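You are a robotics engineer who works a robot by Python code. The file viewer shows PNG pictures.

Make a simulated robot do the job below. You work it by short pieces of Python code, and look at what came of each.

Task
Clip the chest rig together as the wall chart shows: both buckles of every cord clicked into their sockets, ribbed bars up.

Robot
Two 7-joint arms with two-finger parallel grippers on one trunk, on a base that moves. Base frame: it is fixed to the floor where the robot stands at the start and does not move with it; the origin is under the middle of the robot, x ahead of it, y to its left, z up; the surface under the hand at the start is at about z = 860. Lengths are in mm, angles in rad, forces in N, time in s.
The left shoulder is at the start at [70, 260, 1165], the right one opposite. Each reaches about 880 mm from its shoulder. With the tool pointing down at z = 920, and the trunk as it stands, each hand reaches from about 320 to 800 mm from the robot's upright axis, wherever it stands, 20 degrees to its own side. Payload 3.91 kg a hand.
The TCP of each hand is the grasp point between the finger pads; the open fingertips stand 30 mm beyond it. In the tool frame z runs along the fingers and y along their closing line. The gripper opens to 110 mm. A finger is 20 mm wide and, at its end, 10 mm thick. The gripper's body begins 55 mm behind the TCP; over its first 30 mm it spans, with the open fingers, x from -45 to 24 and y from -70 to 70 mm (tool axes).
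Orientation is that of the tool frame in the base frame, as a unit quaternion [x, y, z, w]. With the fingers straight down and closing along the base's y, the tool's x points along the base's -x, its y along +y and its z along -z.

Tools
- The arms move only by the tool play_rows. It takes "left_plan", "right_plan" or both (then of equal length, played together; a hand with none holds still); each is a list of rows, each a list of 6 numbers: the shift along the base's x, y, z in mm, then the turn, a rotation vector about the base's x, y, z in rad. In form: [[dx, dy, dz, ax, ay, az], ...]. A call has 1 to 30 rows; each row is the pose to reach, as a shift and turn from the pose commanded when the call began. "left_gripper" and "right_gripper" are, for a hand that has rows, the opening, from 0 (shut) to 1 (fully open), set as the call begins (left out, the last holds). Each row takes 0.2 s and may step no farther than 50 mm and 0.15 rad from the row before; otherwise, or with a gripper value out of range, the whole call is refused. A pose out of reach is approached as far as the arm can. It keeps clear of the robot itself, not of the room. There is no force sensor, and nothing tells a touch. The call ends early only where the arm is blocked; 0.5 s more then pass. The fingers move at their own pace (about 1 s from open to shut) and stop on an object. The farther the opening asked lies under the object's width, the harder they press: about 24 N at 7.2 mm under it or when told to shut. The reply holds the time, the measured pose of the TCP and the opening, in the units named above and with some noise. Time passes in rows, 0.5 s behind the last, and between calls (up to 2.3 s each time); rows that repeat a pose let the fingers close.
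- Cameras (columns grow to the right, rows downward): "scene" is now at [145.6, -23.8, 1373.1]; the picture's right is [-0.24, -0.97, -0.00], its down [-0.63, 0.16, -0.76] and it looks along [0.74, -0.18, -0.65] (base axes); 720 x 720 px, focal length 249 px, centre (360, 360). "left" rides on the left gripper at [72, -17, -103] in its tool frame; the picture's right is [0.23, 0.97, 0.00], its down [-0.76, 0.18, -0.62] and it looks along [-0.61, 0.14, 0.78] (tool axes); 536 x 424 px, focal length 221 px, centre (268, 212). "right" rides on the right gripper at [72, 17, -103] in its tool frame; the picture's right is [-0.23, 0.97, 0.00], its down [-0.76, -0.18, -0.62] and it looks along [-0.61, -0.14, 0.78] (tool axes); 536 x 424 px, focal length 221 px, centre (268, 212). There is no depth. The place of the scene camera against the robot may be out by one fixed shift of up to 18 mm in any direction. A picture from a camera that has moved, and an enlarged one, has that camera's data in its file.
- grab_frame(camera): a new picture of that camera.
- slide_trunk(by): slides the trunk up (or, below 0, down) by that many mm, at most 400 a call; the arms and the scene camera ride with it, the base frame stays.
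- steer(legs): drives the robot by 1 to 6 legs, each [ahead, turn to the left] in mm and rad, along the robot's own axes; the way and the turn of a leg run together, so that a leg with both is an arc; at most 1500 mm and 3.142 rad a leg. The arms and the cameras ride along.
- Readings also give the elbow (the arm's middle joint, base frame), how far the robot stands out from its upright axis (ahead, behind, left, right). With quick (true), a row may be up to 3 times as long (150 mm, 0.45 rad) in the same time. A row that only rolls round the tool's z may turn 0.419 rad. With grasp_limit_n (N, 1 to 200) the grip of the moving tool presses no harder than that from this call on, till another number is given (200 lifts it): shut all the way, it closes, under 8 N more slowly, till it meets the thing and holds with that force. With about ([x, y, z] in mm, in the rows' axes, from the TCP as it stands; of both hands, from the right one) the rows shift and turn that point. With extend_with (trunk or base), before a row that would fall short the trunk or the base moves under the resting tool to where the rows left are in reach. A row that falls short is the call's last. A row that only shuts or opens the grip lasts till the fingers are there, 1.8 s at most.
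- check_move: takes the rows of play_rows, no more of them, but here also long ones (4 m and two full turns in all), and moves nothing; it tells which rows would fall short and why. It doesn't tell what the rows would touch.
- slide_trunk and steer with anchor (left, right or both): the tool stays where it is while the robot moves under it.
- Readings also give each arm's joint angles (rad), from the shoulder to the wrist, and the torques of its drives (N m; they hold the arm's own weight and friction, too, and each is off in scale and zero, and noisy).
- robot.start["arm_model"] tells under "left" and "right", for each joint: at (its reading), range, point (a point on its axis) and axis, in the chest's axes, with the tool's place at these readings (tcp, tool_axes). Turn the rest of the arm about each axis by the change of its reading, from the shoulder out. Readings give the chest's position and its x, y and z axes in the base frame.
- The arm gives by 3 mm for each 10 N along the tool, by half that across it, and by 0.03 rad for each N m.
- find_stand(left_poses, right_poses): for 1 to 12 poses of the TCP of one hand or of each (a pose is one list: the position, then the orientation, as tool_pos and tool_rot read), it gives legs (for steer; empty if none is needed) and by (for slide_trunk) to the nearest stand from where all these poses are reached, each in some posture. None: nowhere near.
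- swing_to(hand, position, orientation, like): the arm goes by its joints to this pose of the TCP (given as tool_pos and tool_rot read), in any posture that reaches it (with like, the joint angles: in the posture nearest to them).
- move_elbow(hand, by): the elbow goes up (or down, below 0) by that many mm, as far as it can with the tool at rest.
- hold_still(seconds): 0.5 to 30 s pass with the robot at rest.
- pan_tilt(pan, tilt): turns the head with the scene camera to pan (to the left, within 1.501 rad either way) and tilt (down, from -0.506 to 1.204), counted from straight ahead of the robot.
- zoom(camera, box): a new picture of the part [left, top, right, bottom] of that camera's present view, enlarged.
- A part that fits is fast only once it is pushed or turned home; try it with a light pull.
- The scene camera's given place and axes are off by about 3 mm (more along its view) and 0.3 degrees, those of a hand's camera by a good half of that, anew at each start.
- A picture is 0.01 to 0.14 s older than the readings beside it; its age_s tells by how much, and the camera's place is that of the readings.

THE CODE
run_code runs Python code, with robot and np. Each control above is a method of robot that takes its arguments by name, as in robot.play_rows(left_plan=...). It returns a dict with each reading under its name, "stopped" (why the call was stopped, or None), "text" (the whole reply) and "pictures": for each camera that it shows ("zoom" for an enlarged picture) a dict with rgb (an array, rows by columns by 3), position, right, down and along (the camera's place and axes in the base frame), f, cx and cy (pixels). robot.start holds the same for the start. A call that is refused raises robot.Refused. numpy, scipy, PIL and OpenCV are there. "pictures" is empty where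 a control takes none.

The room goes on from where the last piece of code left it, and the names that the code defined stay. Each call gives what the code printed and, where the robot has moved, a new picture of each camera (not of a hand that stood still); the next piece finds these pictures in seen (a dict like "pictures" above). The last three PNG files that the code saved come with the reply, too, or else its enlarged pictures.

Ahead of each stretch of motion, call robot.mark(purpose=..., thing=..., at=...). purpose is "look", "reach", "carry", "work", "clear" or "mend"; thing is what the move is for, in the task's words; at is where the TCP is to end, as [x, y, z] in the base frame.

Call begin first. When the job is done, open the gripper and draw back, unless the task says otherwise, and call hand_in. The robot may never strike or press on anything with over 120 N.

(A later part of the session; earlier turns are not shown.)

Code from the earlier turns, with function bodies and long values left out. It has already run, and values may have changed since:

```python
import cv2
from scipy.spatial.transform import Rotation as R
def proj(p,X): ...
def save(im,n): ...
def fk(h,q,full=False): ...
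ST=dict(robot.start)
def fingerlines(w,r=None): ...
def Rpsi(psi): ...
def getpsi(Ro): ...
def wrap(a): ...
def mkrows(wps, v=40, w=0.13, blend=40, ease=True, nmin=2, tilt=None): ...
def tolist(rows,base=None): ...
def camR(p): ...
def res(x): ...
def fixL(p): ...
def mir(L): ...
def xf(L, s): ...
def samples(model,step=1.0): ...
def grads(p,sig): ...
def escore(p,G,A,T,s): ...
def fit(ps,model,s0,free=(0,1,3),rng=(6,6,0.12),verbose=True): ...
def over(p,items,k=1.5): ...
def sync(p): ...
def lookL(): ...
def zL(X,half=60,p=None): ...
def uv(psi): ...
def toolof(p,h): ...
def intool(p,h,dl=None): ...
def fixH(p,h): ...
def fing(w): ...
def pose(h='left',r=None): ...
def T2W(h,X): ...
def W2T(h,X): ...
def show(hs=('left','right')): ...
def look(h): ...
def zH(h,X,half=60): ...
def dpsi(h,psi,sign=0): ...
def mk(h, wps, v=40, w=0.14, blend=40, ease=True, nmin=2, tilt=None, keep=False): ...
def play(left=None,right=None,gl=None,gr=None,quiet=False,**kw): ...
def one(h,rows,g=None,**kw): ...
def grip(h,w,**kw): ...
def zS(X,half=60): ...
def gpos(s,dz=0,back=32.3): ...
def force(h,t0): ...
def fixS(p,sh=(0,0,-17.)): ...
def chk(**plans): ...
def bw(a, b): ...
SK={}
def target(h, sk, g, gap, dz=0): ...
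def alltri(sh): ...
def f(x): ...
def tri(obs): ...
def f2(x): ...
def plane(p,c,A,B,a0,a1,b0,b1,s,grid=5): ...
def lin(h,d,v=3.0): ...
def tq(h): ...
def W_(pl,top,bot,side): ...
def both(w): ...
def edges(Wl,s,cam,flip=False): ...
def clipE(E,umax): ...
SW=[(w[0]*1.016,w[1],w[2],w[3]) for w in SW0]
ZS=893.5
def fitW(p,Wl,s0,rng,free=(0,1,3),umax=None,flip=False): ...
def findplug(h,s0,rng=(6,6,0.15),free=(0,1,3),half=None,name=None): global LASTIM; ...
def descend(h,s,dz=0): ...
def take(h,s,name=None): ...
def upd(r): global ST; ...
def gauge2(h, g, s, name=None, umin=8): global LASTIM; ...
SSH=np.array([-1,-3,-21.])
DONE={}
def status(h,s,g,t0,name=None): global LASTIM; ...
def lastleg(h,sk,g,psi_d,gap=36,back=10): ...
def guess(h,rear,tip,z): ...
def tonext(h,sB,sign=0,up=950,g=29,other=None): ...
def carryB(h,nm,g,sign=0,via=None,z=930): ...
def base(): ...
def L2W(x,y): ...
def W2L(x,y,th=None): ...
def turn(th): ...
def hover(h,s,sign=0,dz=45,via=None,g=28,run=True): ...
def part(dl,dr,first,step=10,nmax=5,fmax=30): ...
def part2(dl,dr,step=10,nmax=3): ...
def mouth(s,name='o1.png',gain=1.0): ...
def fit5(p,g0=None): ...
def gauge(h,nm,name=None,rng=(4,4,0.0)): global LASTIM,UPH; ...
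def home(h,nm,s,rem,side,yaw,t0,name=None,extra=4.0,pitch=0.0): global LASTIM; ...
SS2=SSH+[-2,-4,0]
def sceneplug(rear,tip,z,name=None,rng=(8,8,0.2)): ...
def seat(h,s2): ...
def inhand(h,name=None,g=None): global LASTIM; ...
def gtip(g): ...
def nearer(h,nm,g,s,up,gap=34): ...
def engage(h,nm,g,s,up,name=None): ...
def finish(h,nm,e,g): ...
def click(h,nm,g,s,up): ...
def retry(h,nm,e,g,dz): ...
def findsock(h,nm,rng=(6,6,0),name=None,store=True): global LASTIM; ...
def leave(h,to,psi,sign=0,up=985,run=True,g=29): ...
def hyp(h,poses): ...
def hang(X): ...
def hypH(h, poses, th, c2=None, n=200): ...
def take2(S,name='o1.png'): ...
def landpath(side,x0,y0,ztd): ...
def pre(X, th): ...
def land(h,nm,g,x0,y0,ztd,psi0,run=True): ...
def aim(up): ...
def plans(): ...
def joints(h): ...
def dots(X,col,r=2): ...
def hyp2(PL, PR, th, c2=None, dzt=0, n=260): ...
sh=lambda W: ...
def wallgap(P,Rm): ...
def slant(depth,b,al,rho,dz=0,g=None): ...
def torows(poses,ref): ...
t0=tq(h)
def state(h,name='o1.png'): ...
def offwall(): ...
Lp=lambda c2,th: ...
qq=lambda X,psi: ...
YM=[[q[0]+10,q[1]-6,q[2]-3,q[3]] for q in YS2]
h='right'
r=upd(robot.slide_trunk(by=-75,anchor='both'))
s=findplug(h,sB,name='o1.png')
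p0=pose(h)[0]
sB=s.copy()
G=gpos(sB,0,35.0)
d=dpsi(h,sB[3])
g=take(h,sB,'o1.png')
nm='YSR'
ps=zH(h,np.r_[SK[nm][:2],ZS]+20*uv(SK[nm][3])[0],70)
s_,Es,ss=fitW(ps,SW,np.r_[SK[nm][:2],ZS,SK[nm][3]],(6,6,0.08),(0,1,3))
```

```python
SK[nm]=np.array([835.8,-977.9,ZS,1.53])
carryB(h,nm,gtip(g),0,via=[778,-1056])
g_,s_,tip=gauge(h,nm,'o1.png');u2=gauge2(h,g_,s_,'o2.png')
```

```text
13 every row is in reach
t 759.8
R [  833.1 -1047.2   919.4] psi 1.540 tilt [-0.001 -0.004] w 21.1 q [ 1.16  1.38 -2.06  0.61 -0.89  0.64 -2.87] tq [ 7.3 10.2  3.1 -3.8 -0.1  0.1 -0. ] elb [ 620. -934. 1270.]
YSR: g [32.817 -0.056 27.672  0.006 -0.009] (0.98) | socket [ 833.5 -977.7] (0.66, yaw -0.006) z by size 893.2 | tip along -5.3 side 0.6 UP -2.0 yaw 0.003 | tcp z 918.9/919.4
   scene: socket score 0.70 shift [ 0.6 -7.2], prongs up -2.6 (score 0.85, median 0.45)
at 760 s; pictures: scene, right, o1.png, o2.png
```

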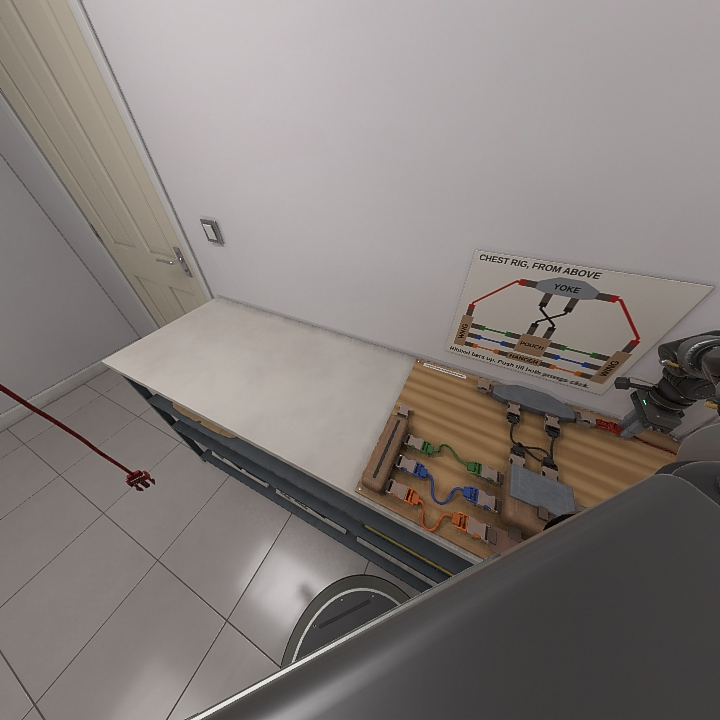

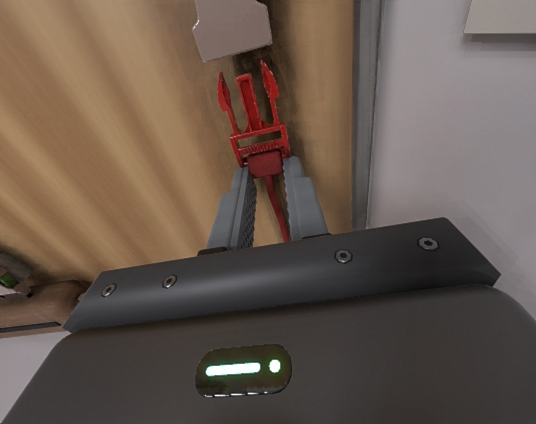

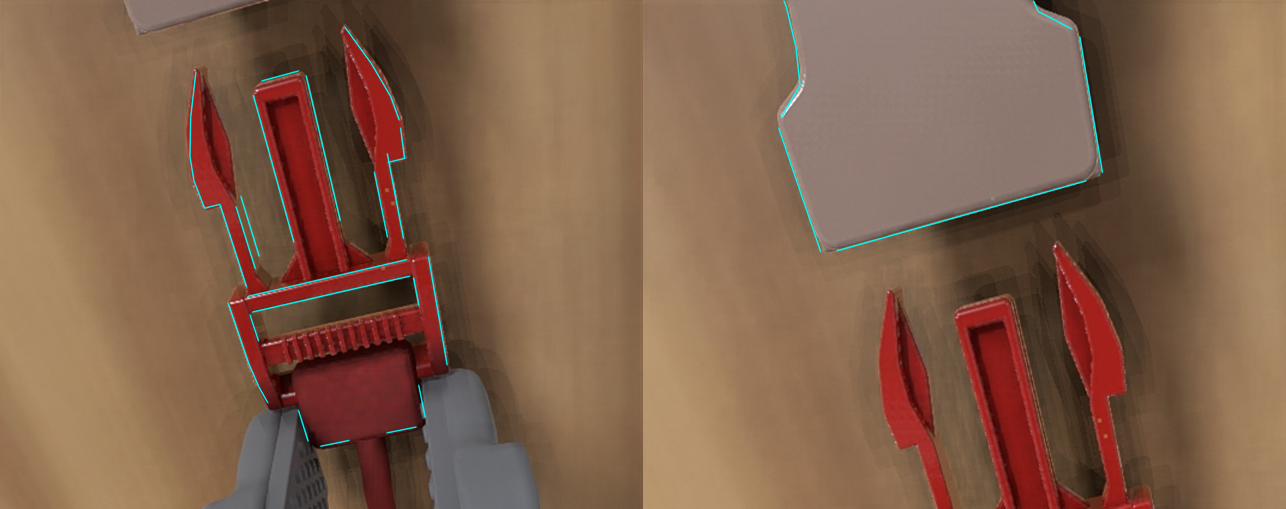

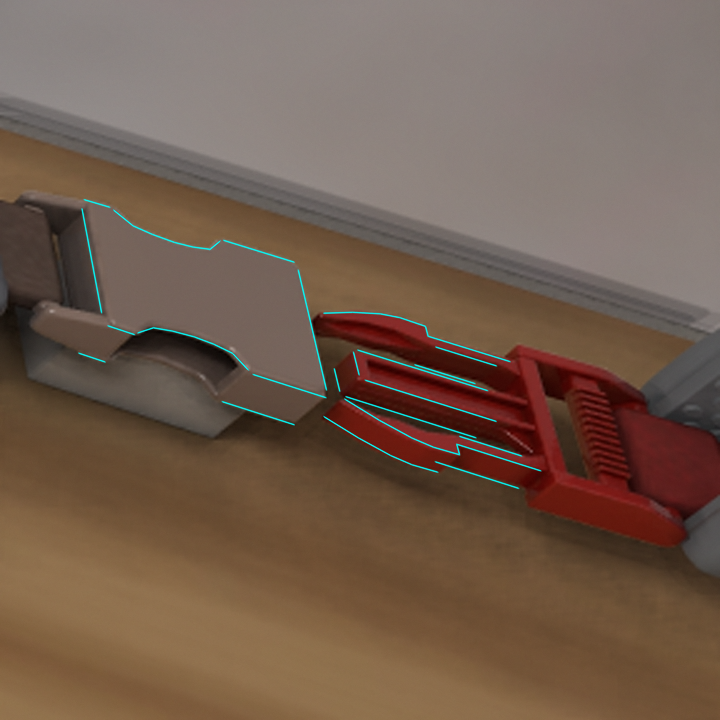

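```python
e=click(h,nm,g_,s_,-2.6)
```

```text
left to go 28.3 side 0.2 yaw -0.006 force along 0.6 up -3.4 tcp z 921.8/922.0
   YSR: press 8.9 N, pull -2.1 N, came back 0.4 mm; tcp z 920.5
at 764 s; pictures: scene, right, o1.png
```

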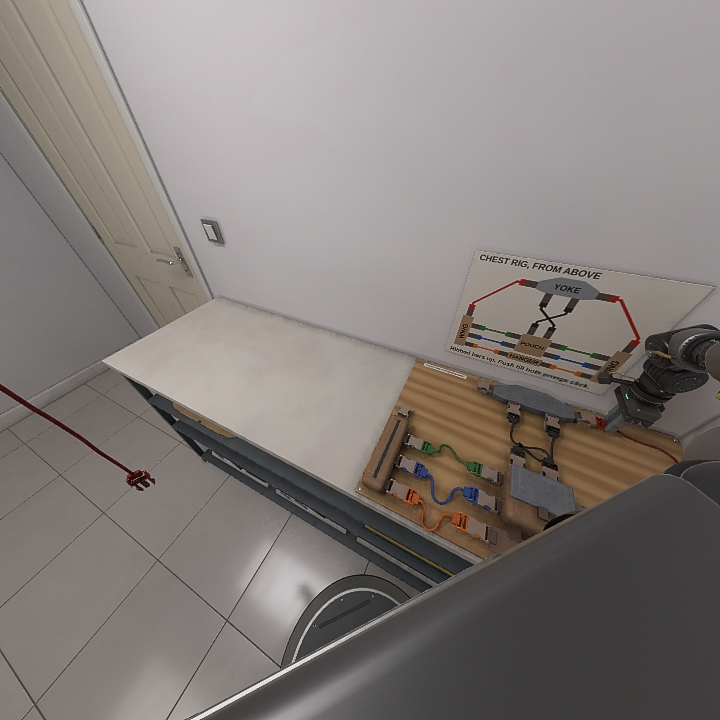

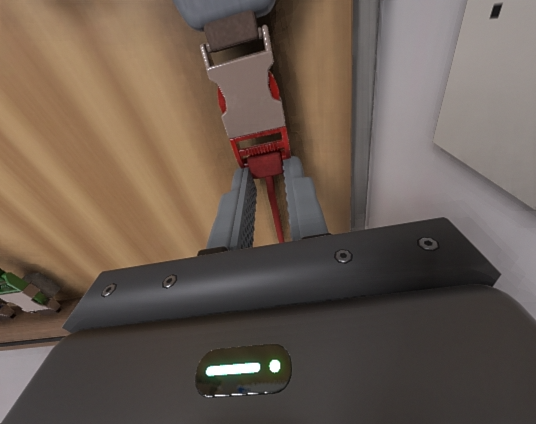

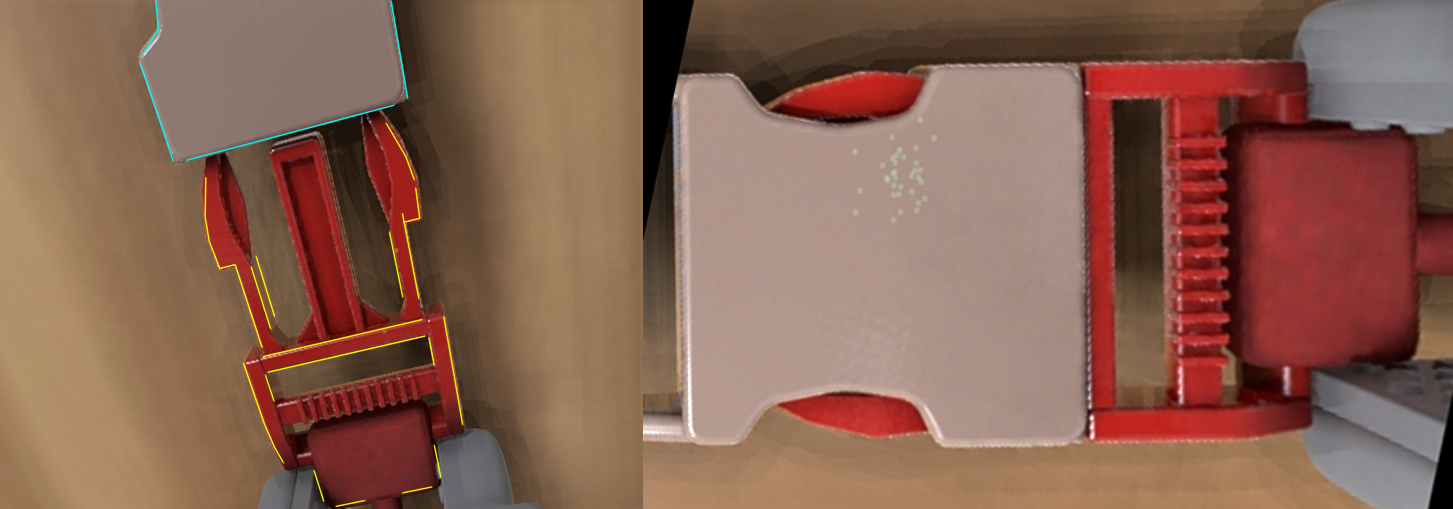

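```python
print(list(DONE.keys()) if isinstance(DONE,dict) else len(DONE))
c2=base()[0]
def PRt(th,dzt): 
    return [[c2[0]+480*np.cos(th)+80*np.sin(th),c2[1]+480*np.sin(th)-80*np.cos(th),1060+dzt,th+0.8]]
PL1=[[750,-350,1262,-1.24],[750,-350,1230,-1.24],[786,-454,1143,-1.24],[812,-530,1043,-1.3],[853,-575,935,-1.612],[853,-590,917,-1.612],[851,-632,917,-1.612]]
PL2=[[790,-450,990,0.3],[762,-372,940,1.9],[762,-372,889,1.9],[770,-420,935,2.5],[746,-469,919,3.10],[698,-467,919,3.10]]
for th,dzt in [(-0.2,-50),(-0.35,-50),(-0.5,-50),(-0.5,0),(-0.35,-90),(-0.6,0)]:
    print(dzt,end=' ');hyp2(PL1+PL2,PRt(th,dzt),th,None,dzt,230)
```

```text
['PL1', 'WR1', 'PR1', 'YBR', 'PTL', 'YBL', 'PTR', 'WR2', 'PR2', 'WL3', 'PL3', 'WR3', 'PR3', 'WL2', 'PL2', 'WTR', 'YSR']
-50 th -0.20 [  74.1 -590.2] left hand would fall short: row 7, 8, 9, 10 (row 7: joint 3 at its end (1 is at the shoulder); short by 123.0 mm and 0.314 rad; another posture of the arm reaches the last pose; with extend_with the robot looks for a place from wh
-50 th -0.35 [  74.1 -590.2] left hand would fall short: row 7, 8, 9, 10 (row 7: joint 3 at its end (1 is at the shoulder); short by 27.0 mm and 0.07 rad; another posture of the arm reaches the last pose; with extend_with the robot looks for a place from whic
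-50 th -0.50 [  74.1 -590.2] left hand would fall short: row 3, 4 (row 3: joint 3, 5 at its end (1 is at the shoulder); short by 57.0 mm and 0.646 rad; another posture of the arm reaches the last pose; with extend_with the robot looks for a place from which t
0 th -0.50 [  74.1 -590.2] left hand would fall short: row 3, 9 (row 3: joint 3, 5 at its end (1 is at the shoulder); short by 11.0 mm and 0.122 rad; another posture of the arm reaches the last pose; with extend_with the robot looks for a place from which t
-90 th -0.35 [  74.1 -590.2] left hand would fall short: row 3, 7, 8, 9, 10 (row 3: joint 3, 5 at its end (1 is at the shoulder); short by 26.0 mm and 0.419 rad; another posture of the arm reaches the last pose; with extend_with the robot looks for a place fr
0 th -0.60 [  74.1 -590.2] left hand would fall short: row 2, 3, 4 (row 2: joint 3, 5 at its end (1 is at the shoulder); short by 8.0 mm and 0.07 rad; another posture of the arm reaches the last pose; with extend_with the robot looks for a place from which
at 764 s; pictures: scene
```

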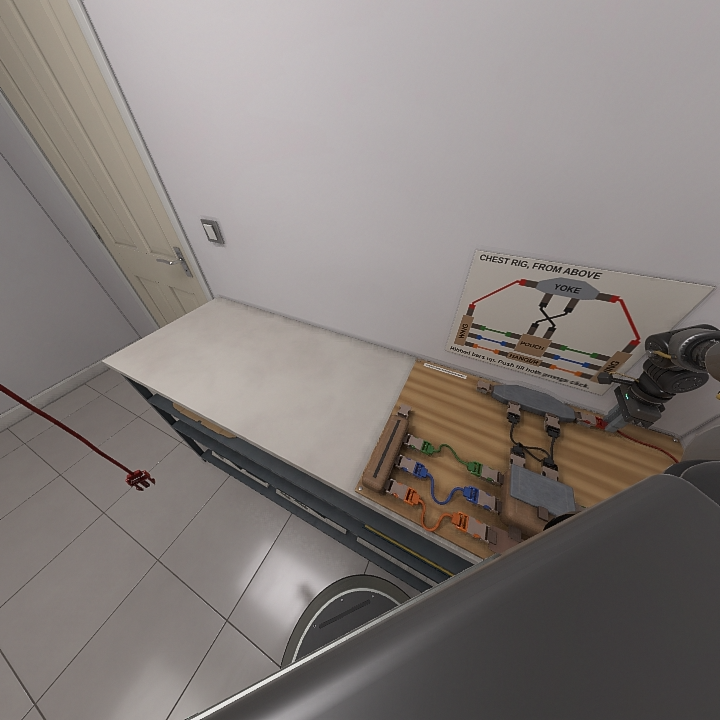

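```python
PL1=[[775,-365,1256,-1.28],[775,-365,1228,-1.28],[805,-465,1143,-1.28],[826,-535,1043,-1.35],[853,-575,935,-1.612],[853,-590,917,-1.612],[851,-632,917,-1.612]]
PL2=[[800,-450,990,0.3],[785,-385,940,1.86],[785,-385,889,1.86],[780,-425,935,2.5],[746,-469,919,3.10],[698,-467,919,3.10]]
for th in (-0.40,-0.44,-0.48,-0.52):
  for dzt in (0,-25,-50):
    print(dzt,end=' ');hyp2(PL1+PL2,PRt(th,dzt),th,None,dzt,130)
```

```text
0 th -0.40 [  74.1 -590.2] left hand would fall short: row 7, 8, 9, 10 (row 7: joint 3 at its end (1 is at the shoulder); short by 17.0 mm and 0.035 rad; ano
-25 th -0.40 [  74.1 -590.2] left hand would fall short: row 7, 8, 9, 10 (row 7: joint 3 at its end (1 is at the shoulder); short by 8.0 mm and 0.017 rad; anot
-50 th -0.40 [  74.1 -590.2] left hand would fall short: row 8, 9, 10 (row 8: joint 3 at its end (1 is at the shoulder); short by 23.0 mm and 0.0 rad; another 
0 th -0.44 [  74.1 -590.2] left hand would fall short: row 8, 9, 10 (row 8: joint 3 at its end (1 is at the shoulder); short by 11.0 mm and 0.0 rad; another 
-25 th -0.44 [  74.1 -590.2] left hand would fall short: row 9, 10 (row 9: joint 3 at its end (1 is at the shoulder); short by 43.0 mm and 0.0 rad; another pos
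-50 th -0.44 [  74.1 -590.2] left hand would fall short: row 3, 9 (row 3: joint 3, 5 at its end (1 is at the shoulder); short by 16.0 mm and 0.209 rad; another
0 th -0.48 [  74.1 -590.2] left hand would fall short: row 9 (row 9: joint 3 at its end (1 is at the shoulder); short by 29.0 mm and 0.0 rad; another posture
-25 th -0.48 [  74.1 -590.2] left hand would fall short: row 9 (row 9: joint 3 at its end (1 is at the shoulder); short by 10.0 mm and 0.0 rad; another posture
-50 th -0.48 [  74.1 -590.2] left hand would fall short: row 3, 9 (row 3: joint 3, 5 at its end (1 is at the shoulder); short by 34.0 mm and 0.401 rad; another
0 th -0.52 [  74.1 -590.2] every row is in reach
-25 th -0.52 [  74.1 -590.2] left hand would fall short: row 3 (row 3: joint 3, 5 at its end (1 is at the shoulder); short by 35.0 mm and 0.384 rad; another po
-50 th -0.52 [  74.1 -590.2] left hand would fall short: row 3, 4 (row 3: joint 3, 5 at its end (1 is at the shoulder); short by 58.0 mm and 0.646 rad; another
at 764 s; pictures: scene
```

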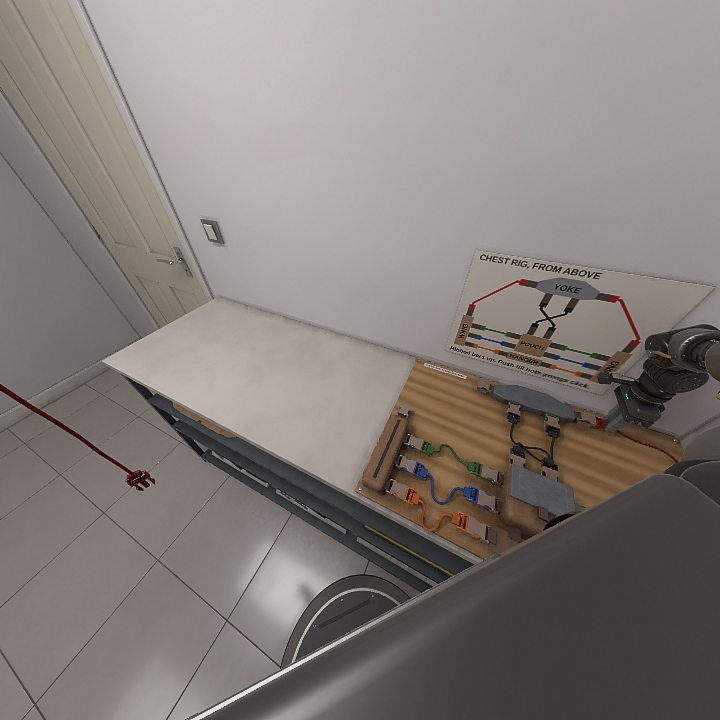

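```python
PL1=[[790,-368,1254,-1.32],[790,-368,1228,-1.32],[815,-468,1143,-1.32],[833,-535,1043,-1.38],[856,-578,935,-1.612],[857,-593,915,-1.612],[856,-636,915,-1.612]]
PL2=[[800,-450,990,0.3],[798,-385,940,1.82],[798,-385,889,1.82],[785,-425,935,2.5],[746,-469,919,3.10],[696,-467,919,3.12]]
for th in (-0.52,-0.55,-0.58,-0.62):
    hyp2(PL1+PL2,PRt(th,0),th,None,0,160)
print(ST['right_joint angles'],ST['right_elbow'],ST['stands out'])
```

```text
th -0.52 [  74.1 -590.2] left hand would fall short: row 9 (row 9: joint 3 at its end (1 is at the shoulder); short by 18.0 mm and 0.0 rad; another posture of the arm reaches the last p
th -0.55 [  74.1 -590.2] left hand would fall short: row 3 (row 3: joint 3, 5 at its end (1 is at the shoulder); short by 21.0 mm and 0.209 rad; another posture of the arm reaches the l
th -0.58 [  74.1 -590.2] left hand would fall short: row 3, 4 (row 3: joint 3, 5 at its end (1 is at the shoulder); short by 58.0 mm and 0.506 rad; another posture of the arm reaches th
th -0.62 [  74.1 -590.2] left hand would fall short: row 3, 4 (row 3: joint 3, 5 at its end (1 is at the shoulder); short by 91.0 mm and 0.768 rad; another posture of the arm reaches th
[1.244, 1.412, -2.002, 0.754, -0.969, 0.476, -2.838] [617.3, -943.4, 1281.1] [547.0, 284.0, 543.0, 887.0]
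at 764 s; pictures: scene
```

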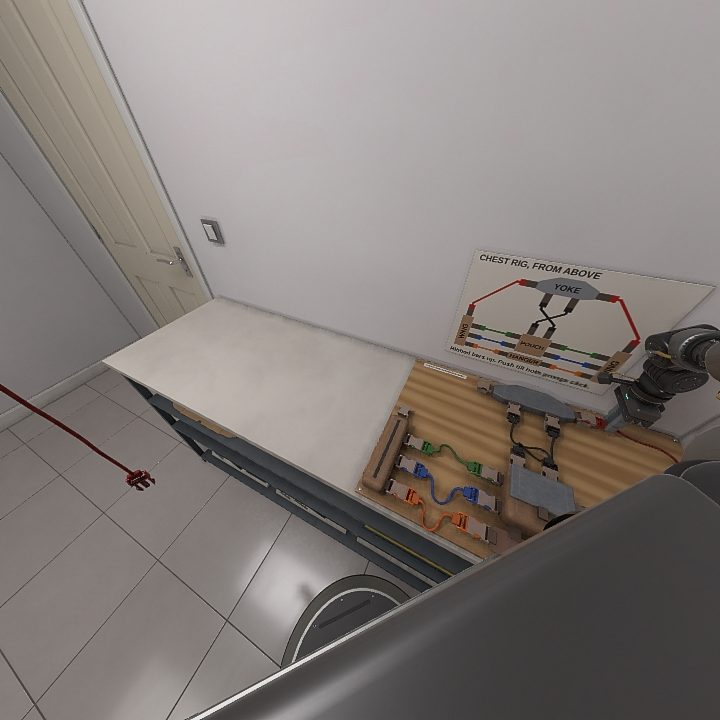

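```python
TH=-0.51
rest=np.r_[L2W(520,-60),1080]
robot.mark(purpose='clear',thing='red buckle clicked into the right yoke side socket',at=list(rest))
grip('right',29,quiet=True);look('right');look('left')
p0,R0=pose('right');b=p0-3*R0[:,0]+[-2,0,0]
rowsR=mk('right',[[b[0]-4,b[1],985,0,20],[700,-800,1060,0.0],[*rest,-0.2]],v=46,blend=[25,120],w=0.145)
XL,a=pre([780,-366,1257],TH);dL=dpsi('left',-1.28+a,-1);print(XL,dL)
rowsL=mk('left',[[*XL,dL]],v=12,w=0.105)
print(len(rowsR),len(rowsL))
assert chk(left=rowsL,right=rowsR)
play(rowsL,rowsR);look('left');look('right')
c2,t0=base()
for hh in('left','right'):
    e_=np.array(ST[hh+'_elbow'][:2])-c2;print(hh,'elbow radius',np.linalg.norm(e_),'bearing',wrap(np.arctan2(e_[1],e_[0])-t0))
print(ST['stands out'])
```

```text
[  65.646  150.4   1257.   ] -2.374261306194292
23 25
25 right hand would fall short: row 18, 19, 20, 21, 22, 23, 24, 25 (row 18: joint 1, 2 at its end (1 is at the shoulder); short by 12.0 mm and 0.0 rad; another posture of the arm reaches the last pose; with extend_with the robot looks for a place from which the rows are in reach)
Traceback (most recent call last):
  File "code199", line 11, in <module>
    assert chk(left=rowsL,right=rowsR)
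           ~~~^^^^^^^^^^^^^^^^^^^^^^^^
AssertionError
at 765 s; pictures: scene, right
```

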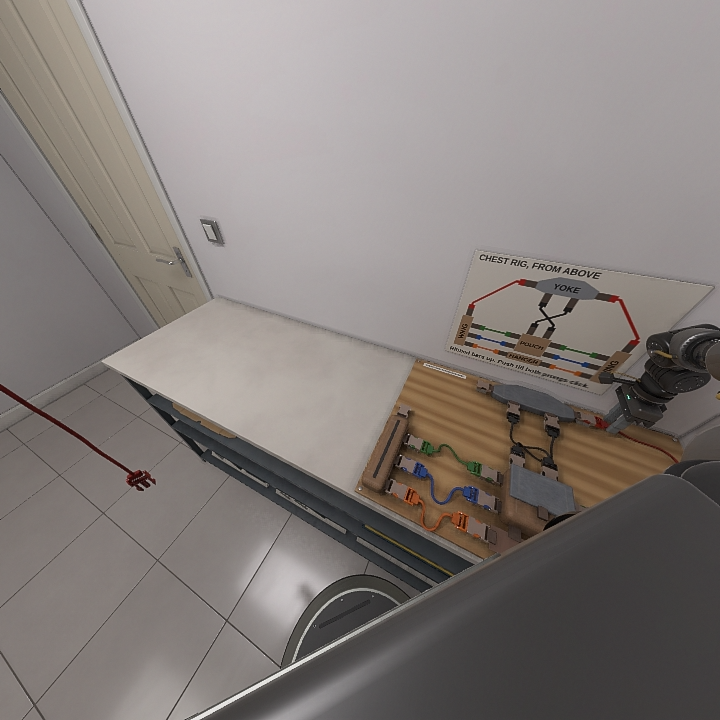

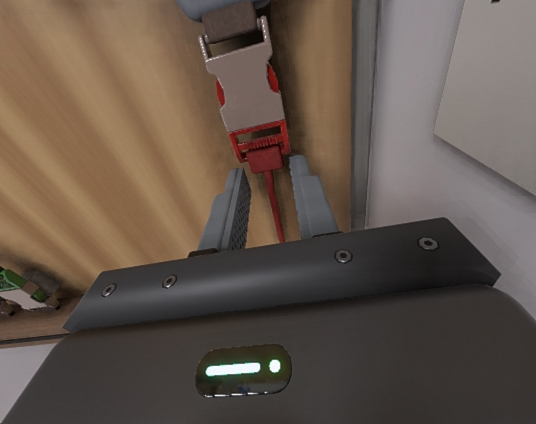

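```python
from scipy.optimize import least_squares
CA=np.array(ST['chest axes']);CP=np.array(ST['chest position'])
def family(h,P,psi,n=40,CA=CA,CP=CP):
    rg=np.array(robot.start['arm_model'][h]['range']);Pl=CA@(np.array(P)-CP);Rl=CA@Rpsi(psi);out=[]
    q=np.array(ST[h+'_joint angles'])
    for q3 in np.linspace(rg[2,0],-0.3,12):
        def f(x):
            qq=np.r_[x[:2],q3,x[2:]];p,Ro=fk(h,qq);return np.r_[(p-Pl)/300,R.from_matrix(Ro@Rl.T).as_rotvec()]
        idx=[0,1,3,4,5,6];x0=np.clip(np.array([1.2,0.6,1.5,-0.5,0.2,-0.5]),rg[idx,0]+.01,rg[idx,1]-.01)
        r_=least_squares(f,x0,bounds=(rg[idx,0],rg[idx,1]))
        if r_.cost<1e-6:
            qq=np.r_[r_.x[:2],q3,r_.x[2:]];p,Ro,Pp,A=fk(h,qq,True);out.append((np.round(qq,2),np.round(Pp[3]),round(np.linalg.norm(Pp[3][:2]))))
    return out
print(fk('right',np.array(ST['right_joint angles']),True)[2][3],CA@(np.array(ST['right_elbow'])-CP))
for lx,ly,z in [(480,-80,1000),(560,-120,1000),(620,-100,1020),(520,-160,1000)]:
    rest=np.r_[L2W(lx,ly),z]
    rowsR=mk('right',[[b[0]-4,b[1],985,0,20],[730,-780,z,0.0],[*rest,-0.2]],v=46,blend=[25,120],w=0.145)
    print((lx,ly,z),end=' ');chk(right=rowsR)
    for o in family('right',rest,1.33): print('   ',*o)
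```

```text
[ 148.716 -629.182  -40.119] [ 149.892 -632.008  -40.361]
(480, -80, 1000) 22 every row is in reach
    [ 2.02 -0.1  -2.57  1.84 -0.49  0.21 -0.32] [ 420. -207.  138.] 468
    [ 1.92  0.02 -2.36  1.82 -0.74  0.17 -0.41] [ 434. -246.  108.] 499
    [ 1.8   0.11 -2.15  1.8  -0.98  0.11 -0.49] [ 443. -276.   70.] 522
    [ 1.68  0.17 -1.95  1.77 -1.2   0.03 -0.55] [ 447. -297.   29.] 536
    [ 1.55  0.21 -1.74  1.74 -1.4  -0.05 -0.6 ] [ 446. -308.  -14.] 542
(560, -120, 1000) 22 every row is in reach
    [ 1.93  0.01 -2.57  1.57 -0.58  0.37 -0.57] [ 433. -246.  111.] 498
    [ 1.85  0.1  -2.36  1.54 -0.82  0.3  -0.69] [ 440. -275.   84.] 519
    [ 1.76  0.17 -2.15  1.5  -1.03  0.22 -0.79] [ 444. -297.   53.] 534
    [ 1.65  0.21 -1.95  1.46 -1.22  0.12 -0.88] [ 445. -312.   20.] 544
    [ 1.55  0.24 -1.74  1.42 -1.39  0.   -0.95] [ 444. -320.  -14.] 547
(620, -100, 1020) 23 every row is in reach
    [ 1.89 -0.07 -2.57  1.26 -0.64  0.57 -0.68] [ 435. -217.   93.] 486
    [ 1.82 -0.01 -2.36  1.21 -0.89  0.49 -0.85] [ 442. -236.   71.] 501
    [ 1.74  0.04 -2.15  1.14 -1.1   0.38 -0.99] [ 447. -249.   46.] 511
    [ 1.65  0.07 -1.95  1.07 -1.28  0.25 -1.11] [ 449. -256.   20.] 517
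    [ 1.57  0.08 -1.74  1.   -1.43  0.09 -1.21] [ 449. -259.   -5.] 519
(520, -160, 1000) 21 every row is in reach
    [ 1.97  0.12 -2.57  1.78 -0.59  0.23 -0.57] [ 427. -288.  124.] 516
    [ 1.88  0.22 -2.36  1.76 -0.82  0.18 -0.66] [ 432. -322.   95.] 539
    [ 1.78  0.3  -2.15  1.73 -1.03  0.12 -0.73] [ 434. -347.   60.] 556
    [ 1.67  0.35 -1.95  1.71 -1.22  0.04 -0.79] [ 434. -364.   24.] 566
    [ 1.55  0.38 -1.74  1.68 -1.39 -0.04 -0.84] [ 432. -373.  -13.] 571
at 765 s; pictures: scene
```

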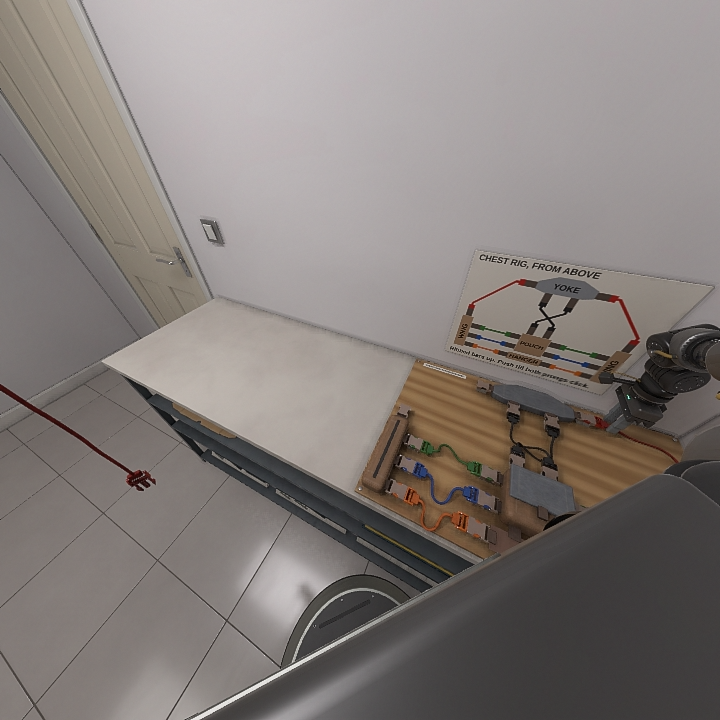

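```python
rest=np.r_[L2W(570,-125),1020]
robot.mark(purpose='clear',thing='red buckle clicked into the right yoke side socket',at=list(rest))
rowsR=mk('right',[[b[0]-4,b[1],985,0,20],[735,-780,1020,0.0],[*rest,-0.2]],v=42,blend=[25,120],w=0.145)
print(len(rowsR),len(rowsL))
assert chk(left=rowsL,right=rowsR)
play(rowsL,rowsR);look('left');look('right')
c2,t0=base()
for hh in('left','right'):
    e_=np.array(ST[hh+'_elbow'][:2])-c2;r_=np.linalg.norm(e_);be=wrap(np.arctan2(e_[1],e_[0])-t0);print(hh,'elbow radius',r_,'bearing',be,'y after turn',c2[1]+r_*np.sin(be+TH))
print(ST['stands out'])
```

```text
24 25
25 every row is in reach
t 770.4
L [  63.2  148.1 1257. ] psi -0.006 tilt [0.    0.004] w 21.4 q [ 2.48  0.81 -2.58  1.38 -1.43  0.61 -2.04] tq [20.6 -9.9  3.8 -5.6 -0.2 -0.4 -0.1] elb [-103.  -35. 1519.]
R [ 573.6 -286.1 1019.1] psi 1.338 tilt [ 0.001 -0.004] w 29.2 q [ 1.72  0.21 -2.    1.44 -1.2   0.2  -0.91] tq [23.6  0.2  7.2 -0.8  0.1 -0.  -0.1] elb [ 611. -507. 1363.]
left elbow radius 581.9566392782198 bearing 1.1125333971652305 y after turn -259.98680474720805
right elbow radius 544.5016069765085 bearing -0.6126748000735356 y after turn -1080.5389254694421
[668.0, 284.0, 604.0, 388.0]
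at 771 s; pictures: scene, right, left
```

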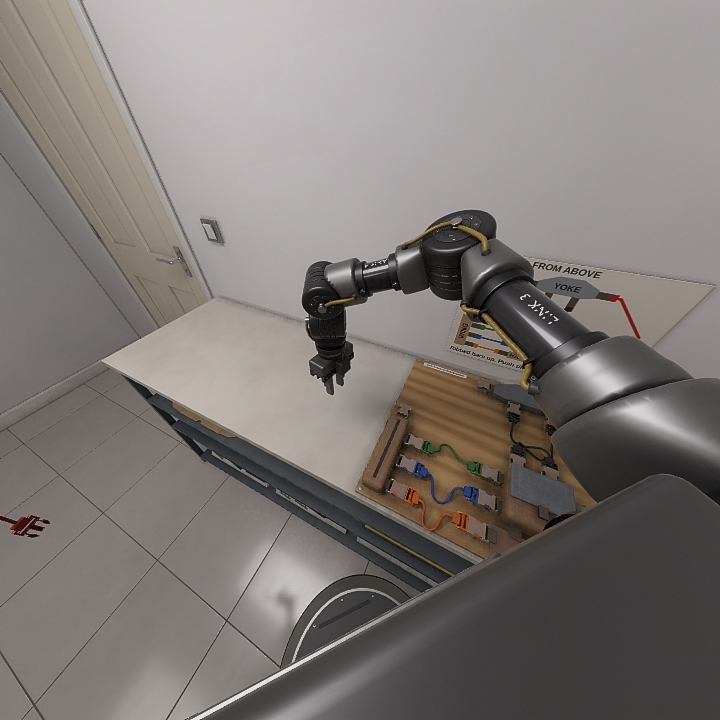

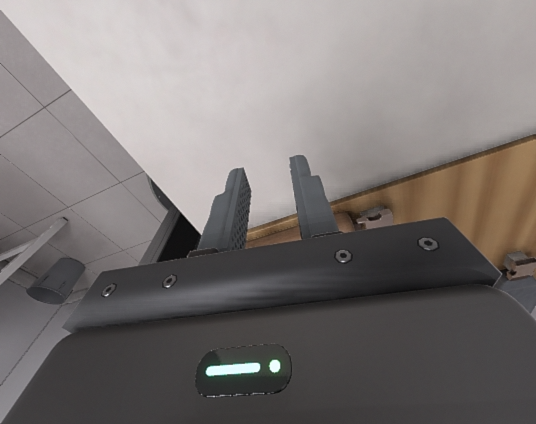

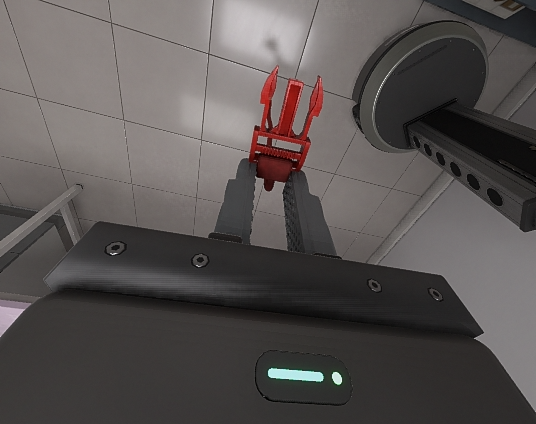

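```python
def post(th):
    c,t0=base();a=th-t0;M=np.array([[np.cos(a),-np.sin(a)],[np.sin(a),np.cos(a)]]);return np.r_[c+M@(pose('left')[0][:2]-c),pose('left')[0][2]],getpsi(pose('left')[1])+a
for th in (-0.50,-0.53,-0.56,-0.6):
    X,ps_=post(th);U=uv(ps_)[0][:2]
    PL1=[[*X,ps_],[*X[:2],1227,ps_],[*(X[:2]+50*U),1208,ps_],[*(X[:2]+110*U),1143,ps_],[*(X[:2]+175*U),1043,ps_],[853,-575,935,-1.612],[853,-590,917,-1.612],[853,-634,917,-1.612]]
    print(X,ps_);hyp2(PL1+PL2,[[*L2W(0,0)+np.array([570*np.cos(th)+125*np.sin(th),570*np.sin(th)-125*np.cos(th)]),1020,th+0.57]],th,None,0,160)
```

```text
[ 774.974 -360.051 1257.35 ] -1.2697505717817295
th -0.50 [  72.9 -589.8] left hand would fall short: row 10 (row 10: joint 3 at its end (1 is at the shoulder); short by 29.0 mm and 0.0 rad; another posture of the arm reaches the last
[ 781.55  -381.214 1257.35 ] -1.2997505717817295
th -0.53 [  72.9 -589.8] every row is in reach
[ 787.488 -402.564 1257.35 ] -1.3297505717817295
th -0.56 [  72.9 -589.8] every row is in reach
[ 794.403 -431.29  1257.35 ] -1.3697505717817293
th -0.60 [  72.9 -589.8] every row is in reach
at 771 s; pictures: scene
```

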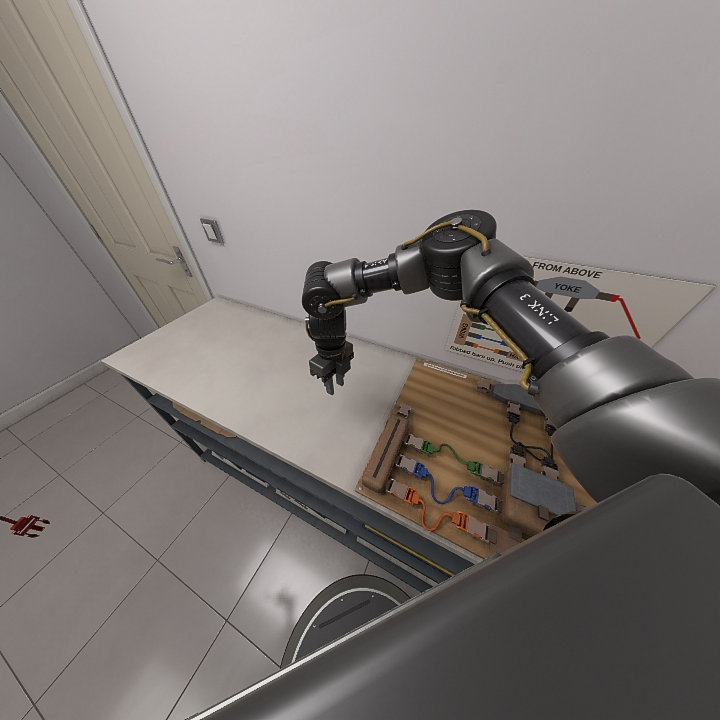

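```python
Sx=robot.grab_frame(camera='scene')['pictures']['scene']
z1=robot.zoom(camera='scene',box=[0,490,72,562])['pictures']['zoom']
save(z1['rgb'],'o1.png')
def ray(p,u,v):
    d=np.array(p['along'])+np.array(p['right'])*(u-p['cx'])/p['f']+np.array(p['down'])*(v-p['cy'])/p['f'];return np.array(p['position']),d
def onz(p,u,v,z):
    o,d=ray(p,u,v);return o+d*(z-o[2])/d[2]
S2=fixS(Sx,SSH)
print(pose('left')[0]);
for z in(870,880,890): print('tips if z',z,onz(S2,46,528,z))
print('board edge',onz(S2,416,359,872),onz(S2,356,490,872))
print(z1['f'],z1['cx'],z1['cy'])
```

```text
[  65.2   148.87 1257.35]
tips if z 870 [ 58.493 160.716 870.   ]
tips if z 880 [ 60.681 149.973 880.   ]
tips if z 890 [ 62.87  139.231 890.   ]
board edge [ 905.963 -436.875  872.   ] [ 397.514 -421.491  872.   ]
2493.3 3600.0 -1300.0
at 771 s; pictures: o1.png
```

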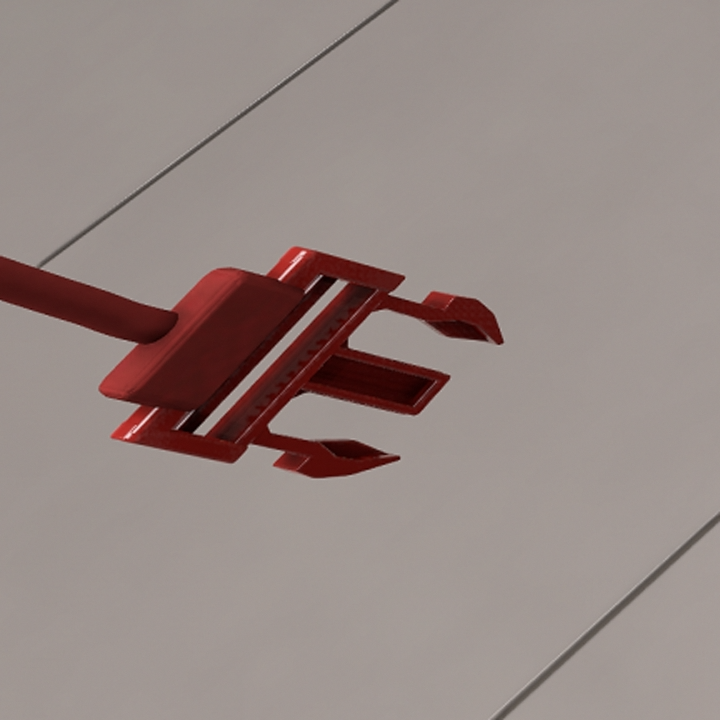

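```python
h='left';nm='YSL'
X,ps_=post(-0.445);print(X,ps_)
robot.mark(purpose='carry',thing='left red cord to the yoke left side socket',at=list(X))
turn(-0.445)
r=upd(robot.pan_tilt(pan=0.7,tilt=0.75));look('left');look('right');show()
```

```text
[ 761.283 -321.804 1257.35 ] -1.2147505717817295
base (array([  75.2, -587.1]), np.float64(-0.4806868400005094)) None
L [ 770.4 -344.1 1257.9] psi -1.249 tilt [ 0.    -0.001] w 21.4 q [ 2.48  0.81 -2.58  1.38 -1.44  0.61 -2.04] tq [ 20.3 -10.3   4.1  -5.8  -0.3  -0.4  -0.2] elb [ 544. -244. 1516.]
R [ 520.2 -966.7 1019.1] psi 0.088 tilt [-0.002 -0.002] w 29.2 q [ 1.72  0.21 -1.99  1.45 -1.2   0.19 -0.9 ] tq [23.4  0.1  7.  -0.3 -0.   0.  -0.1] elb [  326. -1073.  1365.]
at 781 s; pictures: scene, right, left
```

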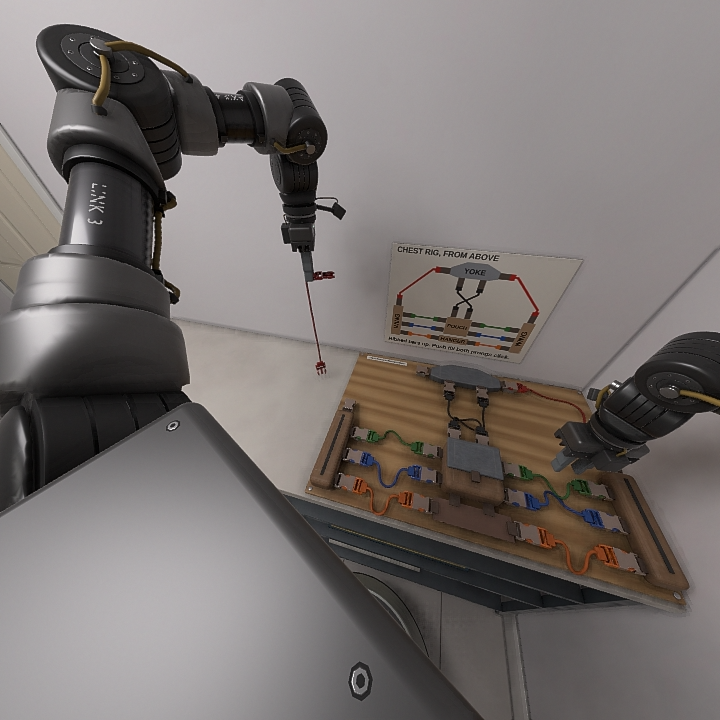

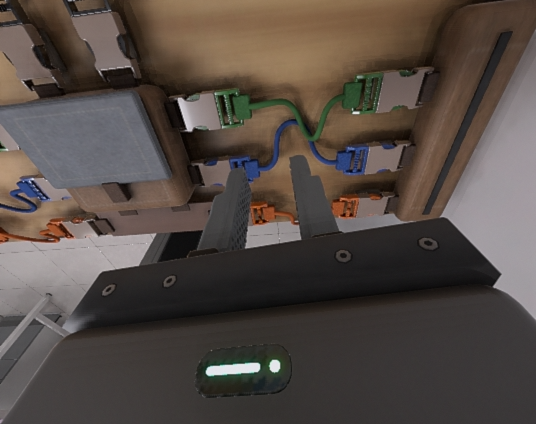

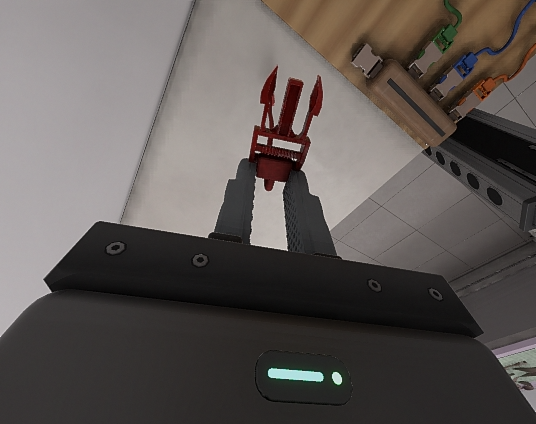

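```python
Sx=fixS(robot.grab_frame(camera='scene')['pictures']['scene'],SSH)
zp=fixS(robot.zoom(camera='scene',box=[290,330,380,420])['pictures']['zoom'],SSH);im=zp['rgb'].copy()
p0=pose(h)[0];X=T2W(h,[-12,0,0])
for z in (860,880,900,920,940):
    u,v=proj(zp,[X[0],X[1],z]).astype(int);cv2.circle(im,(u,v),3,(0,255,255),-1);cv2.putText(im,str(z),(u+40,v),0,.5,(0,255,255),1)
u,v=proj(zp,SK['WTL'][:3]).astype(int);cv2.circle(im,(u,v),3,(0,255,0),-1)
save(im,'o1.png');print(X,SSH,SS2)
zq=fixS(robot.zoom(camera='scene',box=[285,235,345,295])['pictures']['zoom'],SSH);im=zq['rgb'].copy()
for P in ([31.8,0,24.4],[62.8,0,24.4],[0,0,30],[-12,0,60]):
    u,v=proj(zq,T2W(h,P)).astype(int);cv2.circle(im,(u,v),3,(0,255,255),-1)
save(im,'o2.png')
```

```text
[ 766.591 -332.707 1257.918] [ -1.  -3. -21.] [ -3.  -7. -21.]
at 784 s; pictures: o1.png, o2.png
```

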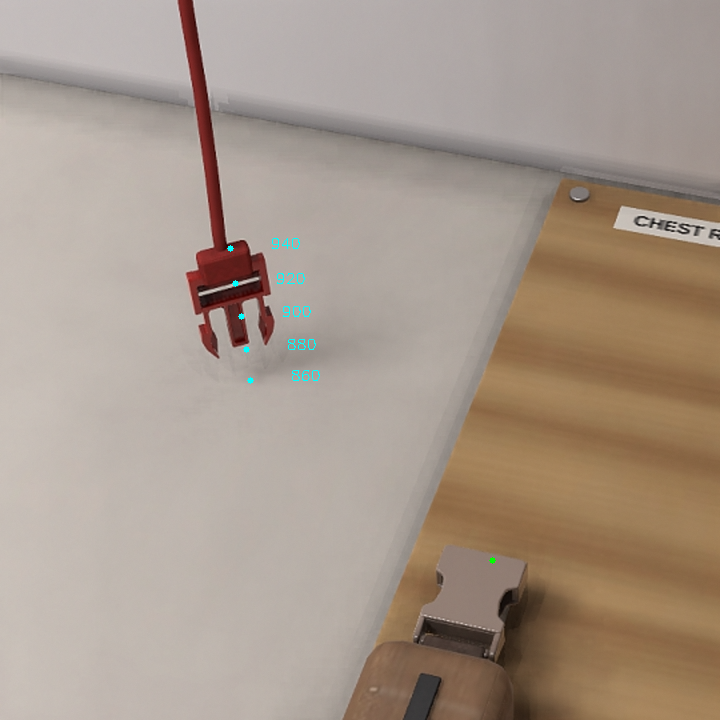

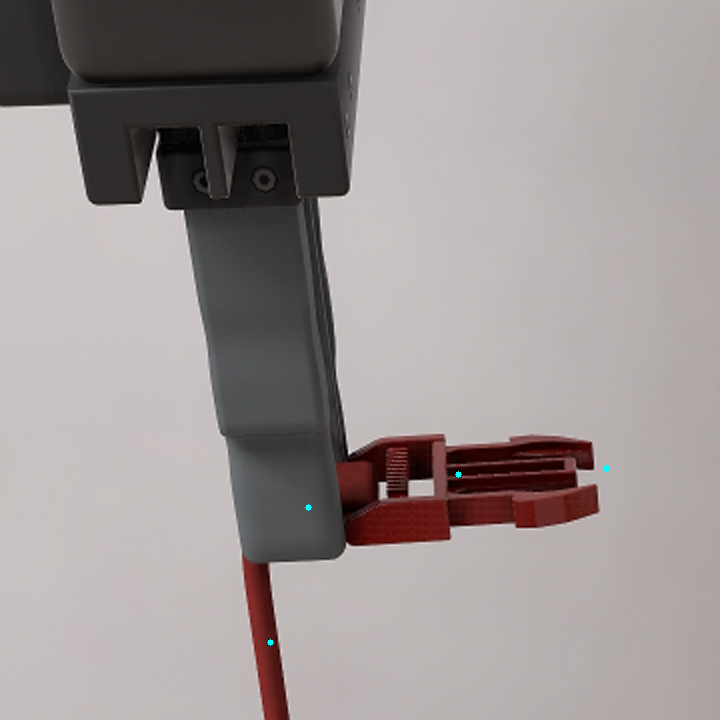

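```python
ims=[]
for i in range(6):
    zp=fixS(robot.zoom(camera='scene',box=[305,354,333,382])['pictures']['zoom'],SSH);ims.append(cv2.resize(zp['rgb'],(420,420)))
    if i<5: r=upd(robot.hold_still(seconds=0.6));print(r['clock'],end=' ')
save(np.vstack([np.hstack(ims[:3]),np.hstack(ims[3:])]),'o1.png');print(zp['position'])
```

```text
784.3 784.9 785.5 786.1 786.7 [ 211.6 -595.3 1503.3]
at 787 s; pictures: scene, o1.png
```

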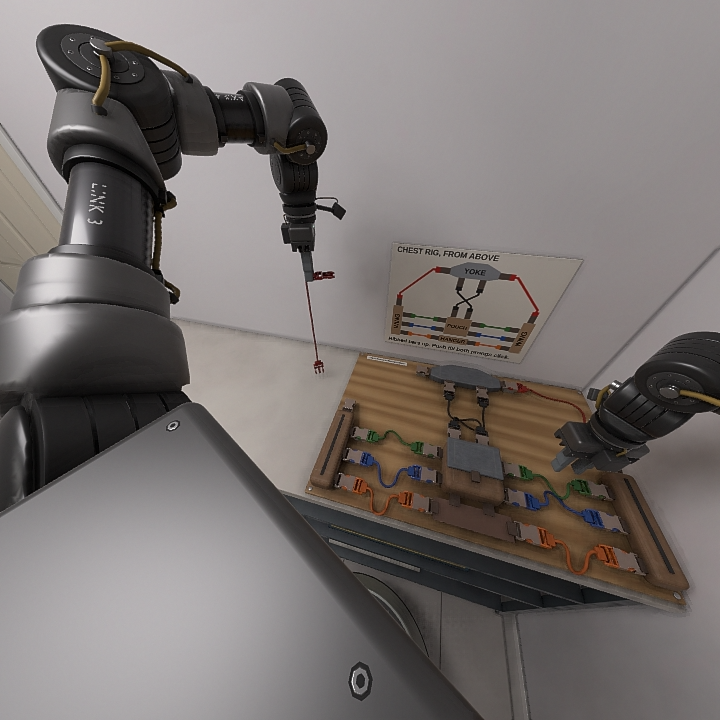

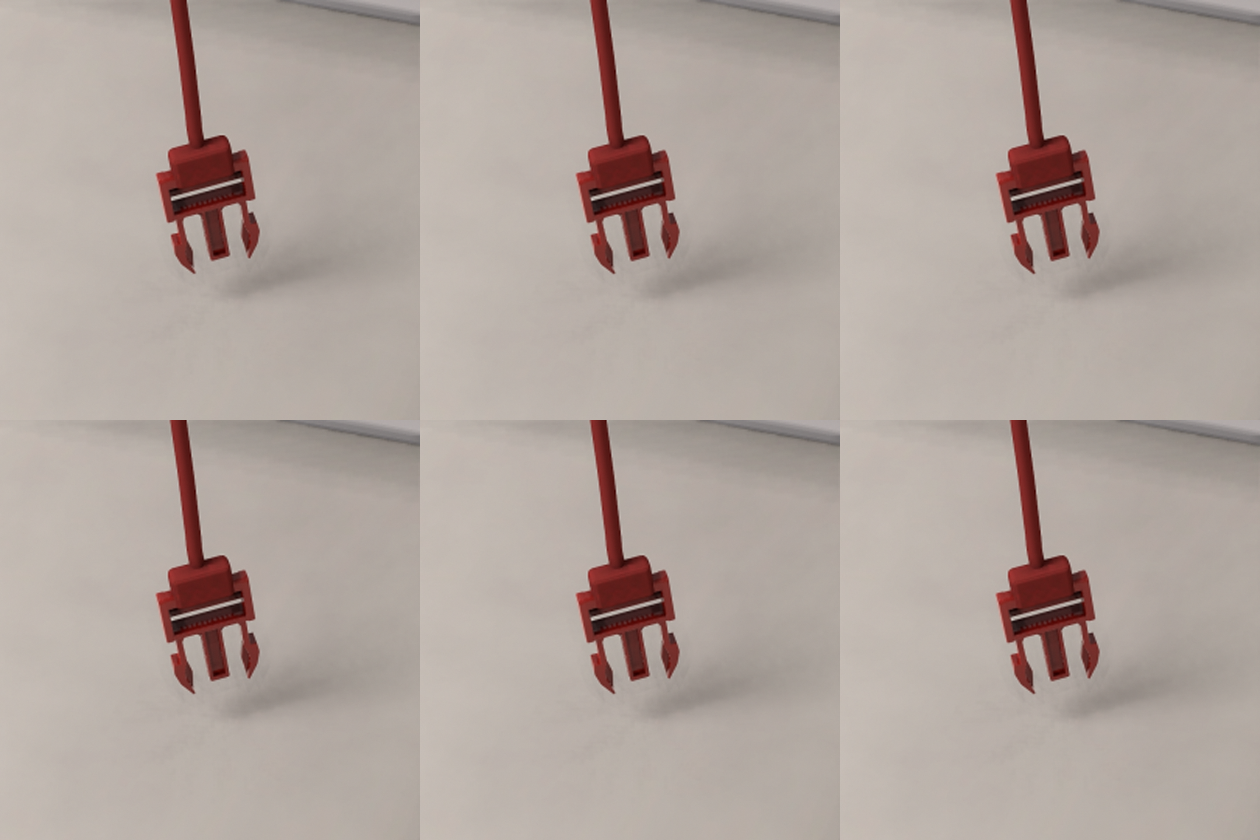

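```python
zp=fixS(robot.zoom(camera='scene',box=[311,359,328,376])['pictures']['zoom'],SSH);save(zp['rgb'],'o1.png')
z1f=fixS(z1,SSH)
for nm_,a_,b_,z_ in [('tips',(500,343),(400,458),880),('shoulder',(405,278),(238,461),912),('rear',(300,248),(112,437),933)]:
    A_,B_=onz(z1f,*a_,z_),onz(z1f,*b_,z_);d_=A_-B_;print('before',nm_,np.round((A_+B_)/2),round(np.linalg.norm(d_),1),'dir rel psi %.2f'%wrap(np.arctan2(d_[1],d_[0])+0.006))
look(h);pb=zH(h,[767,-330,915],30);save(pb['rgb'],'o2.png')
```

```text
before tips [ 58. 147. 880.] 20.7 dir rel psi 0.32
before shoulder [ 58. 144. 912.] 31.8 dir rel psi 0.31
before rear [ 56. 147. 933.] 32.4 dir rel psi 0.26
at 787 s; pictures: o1.png, o2.png
```

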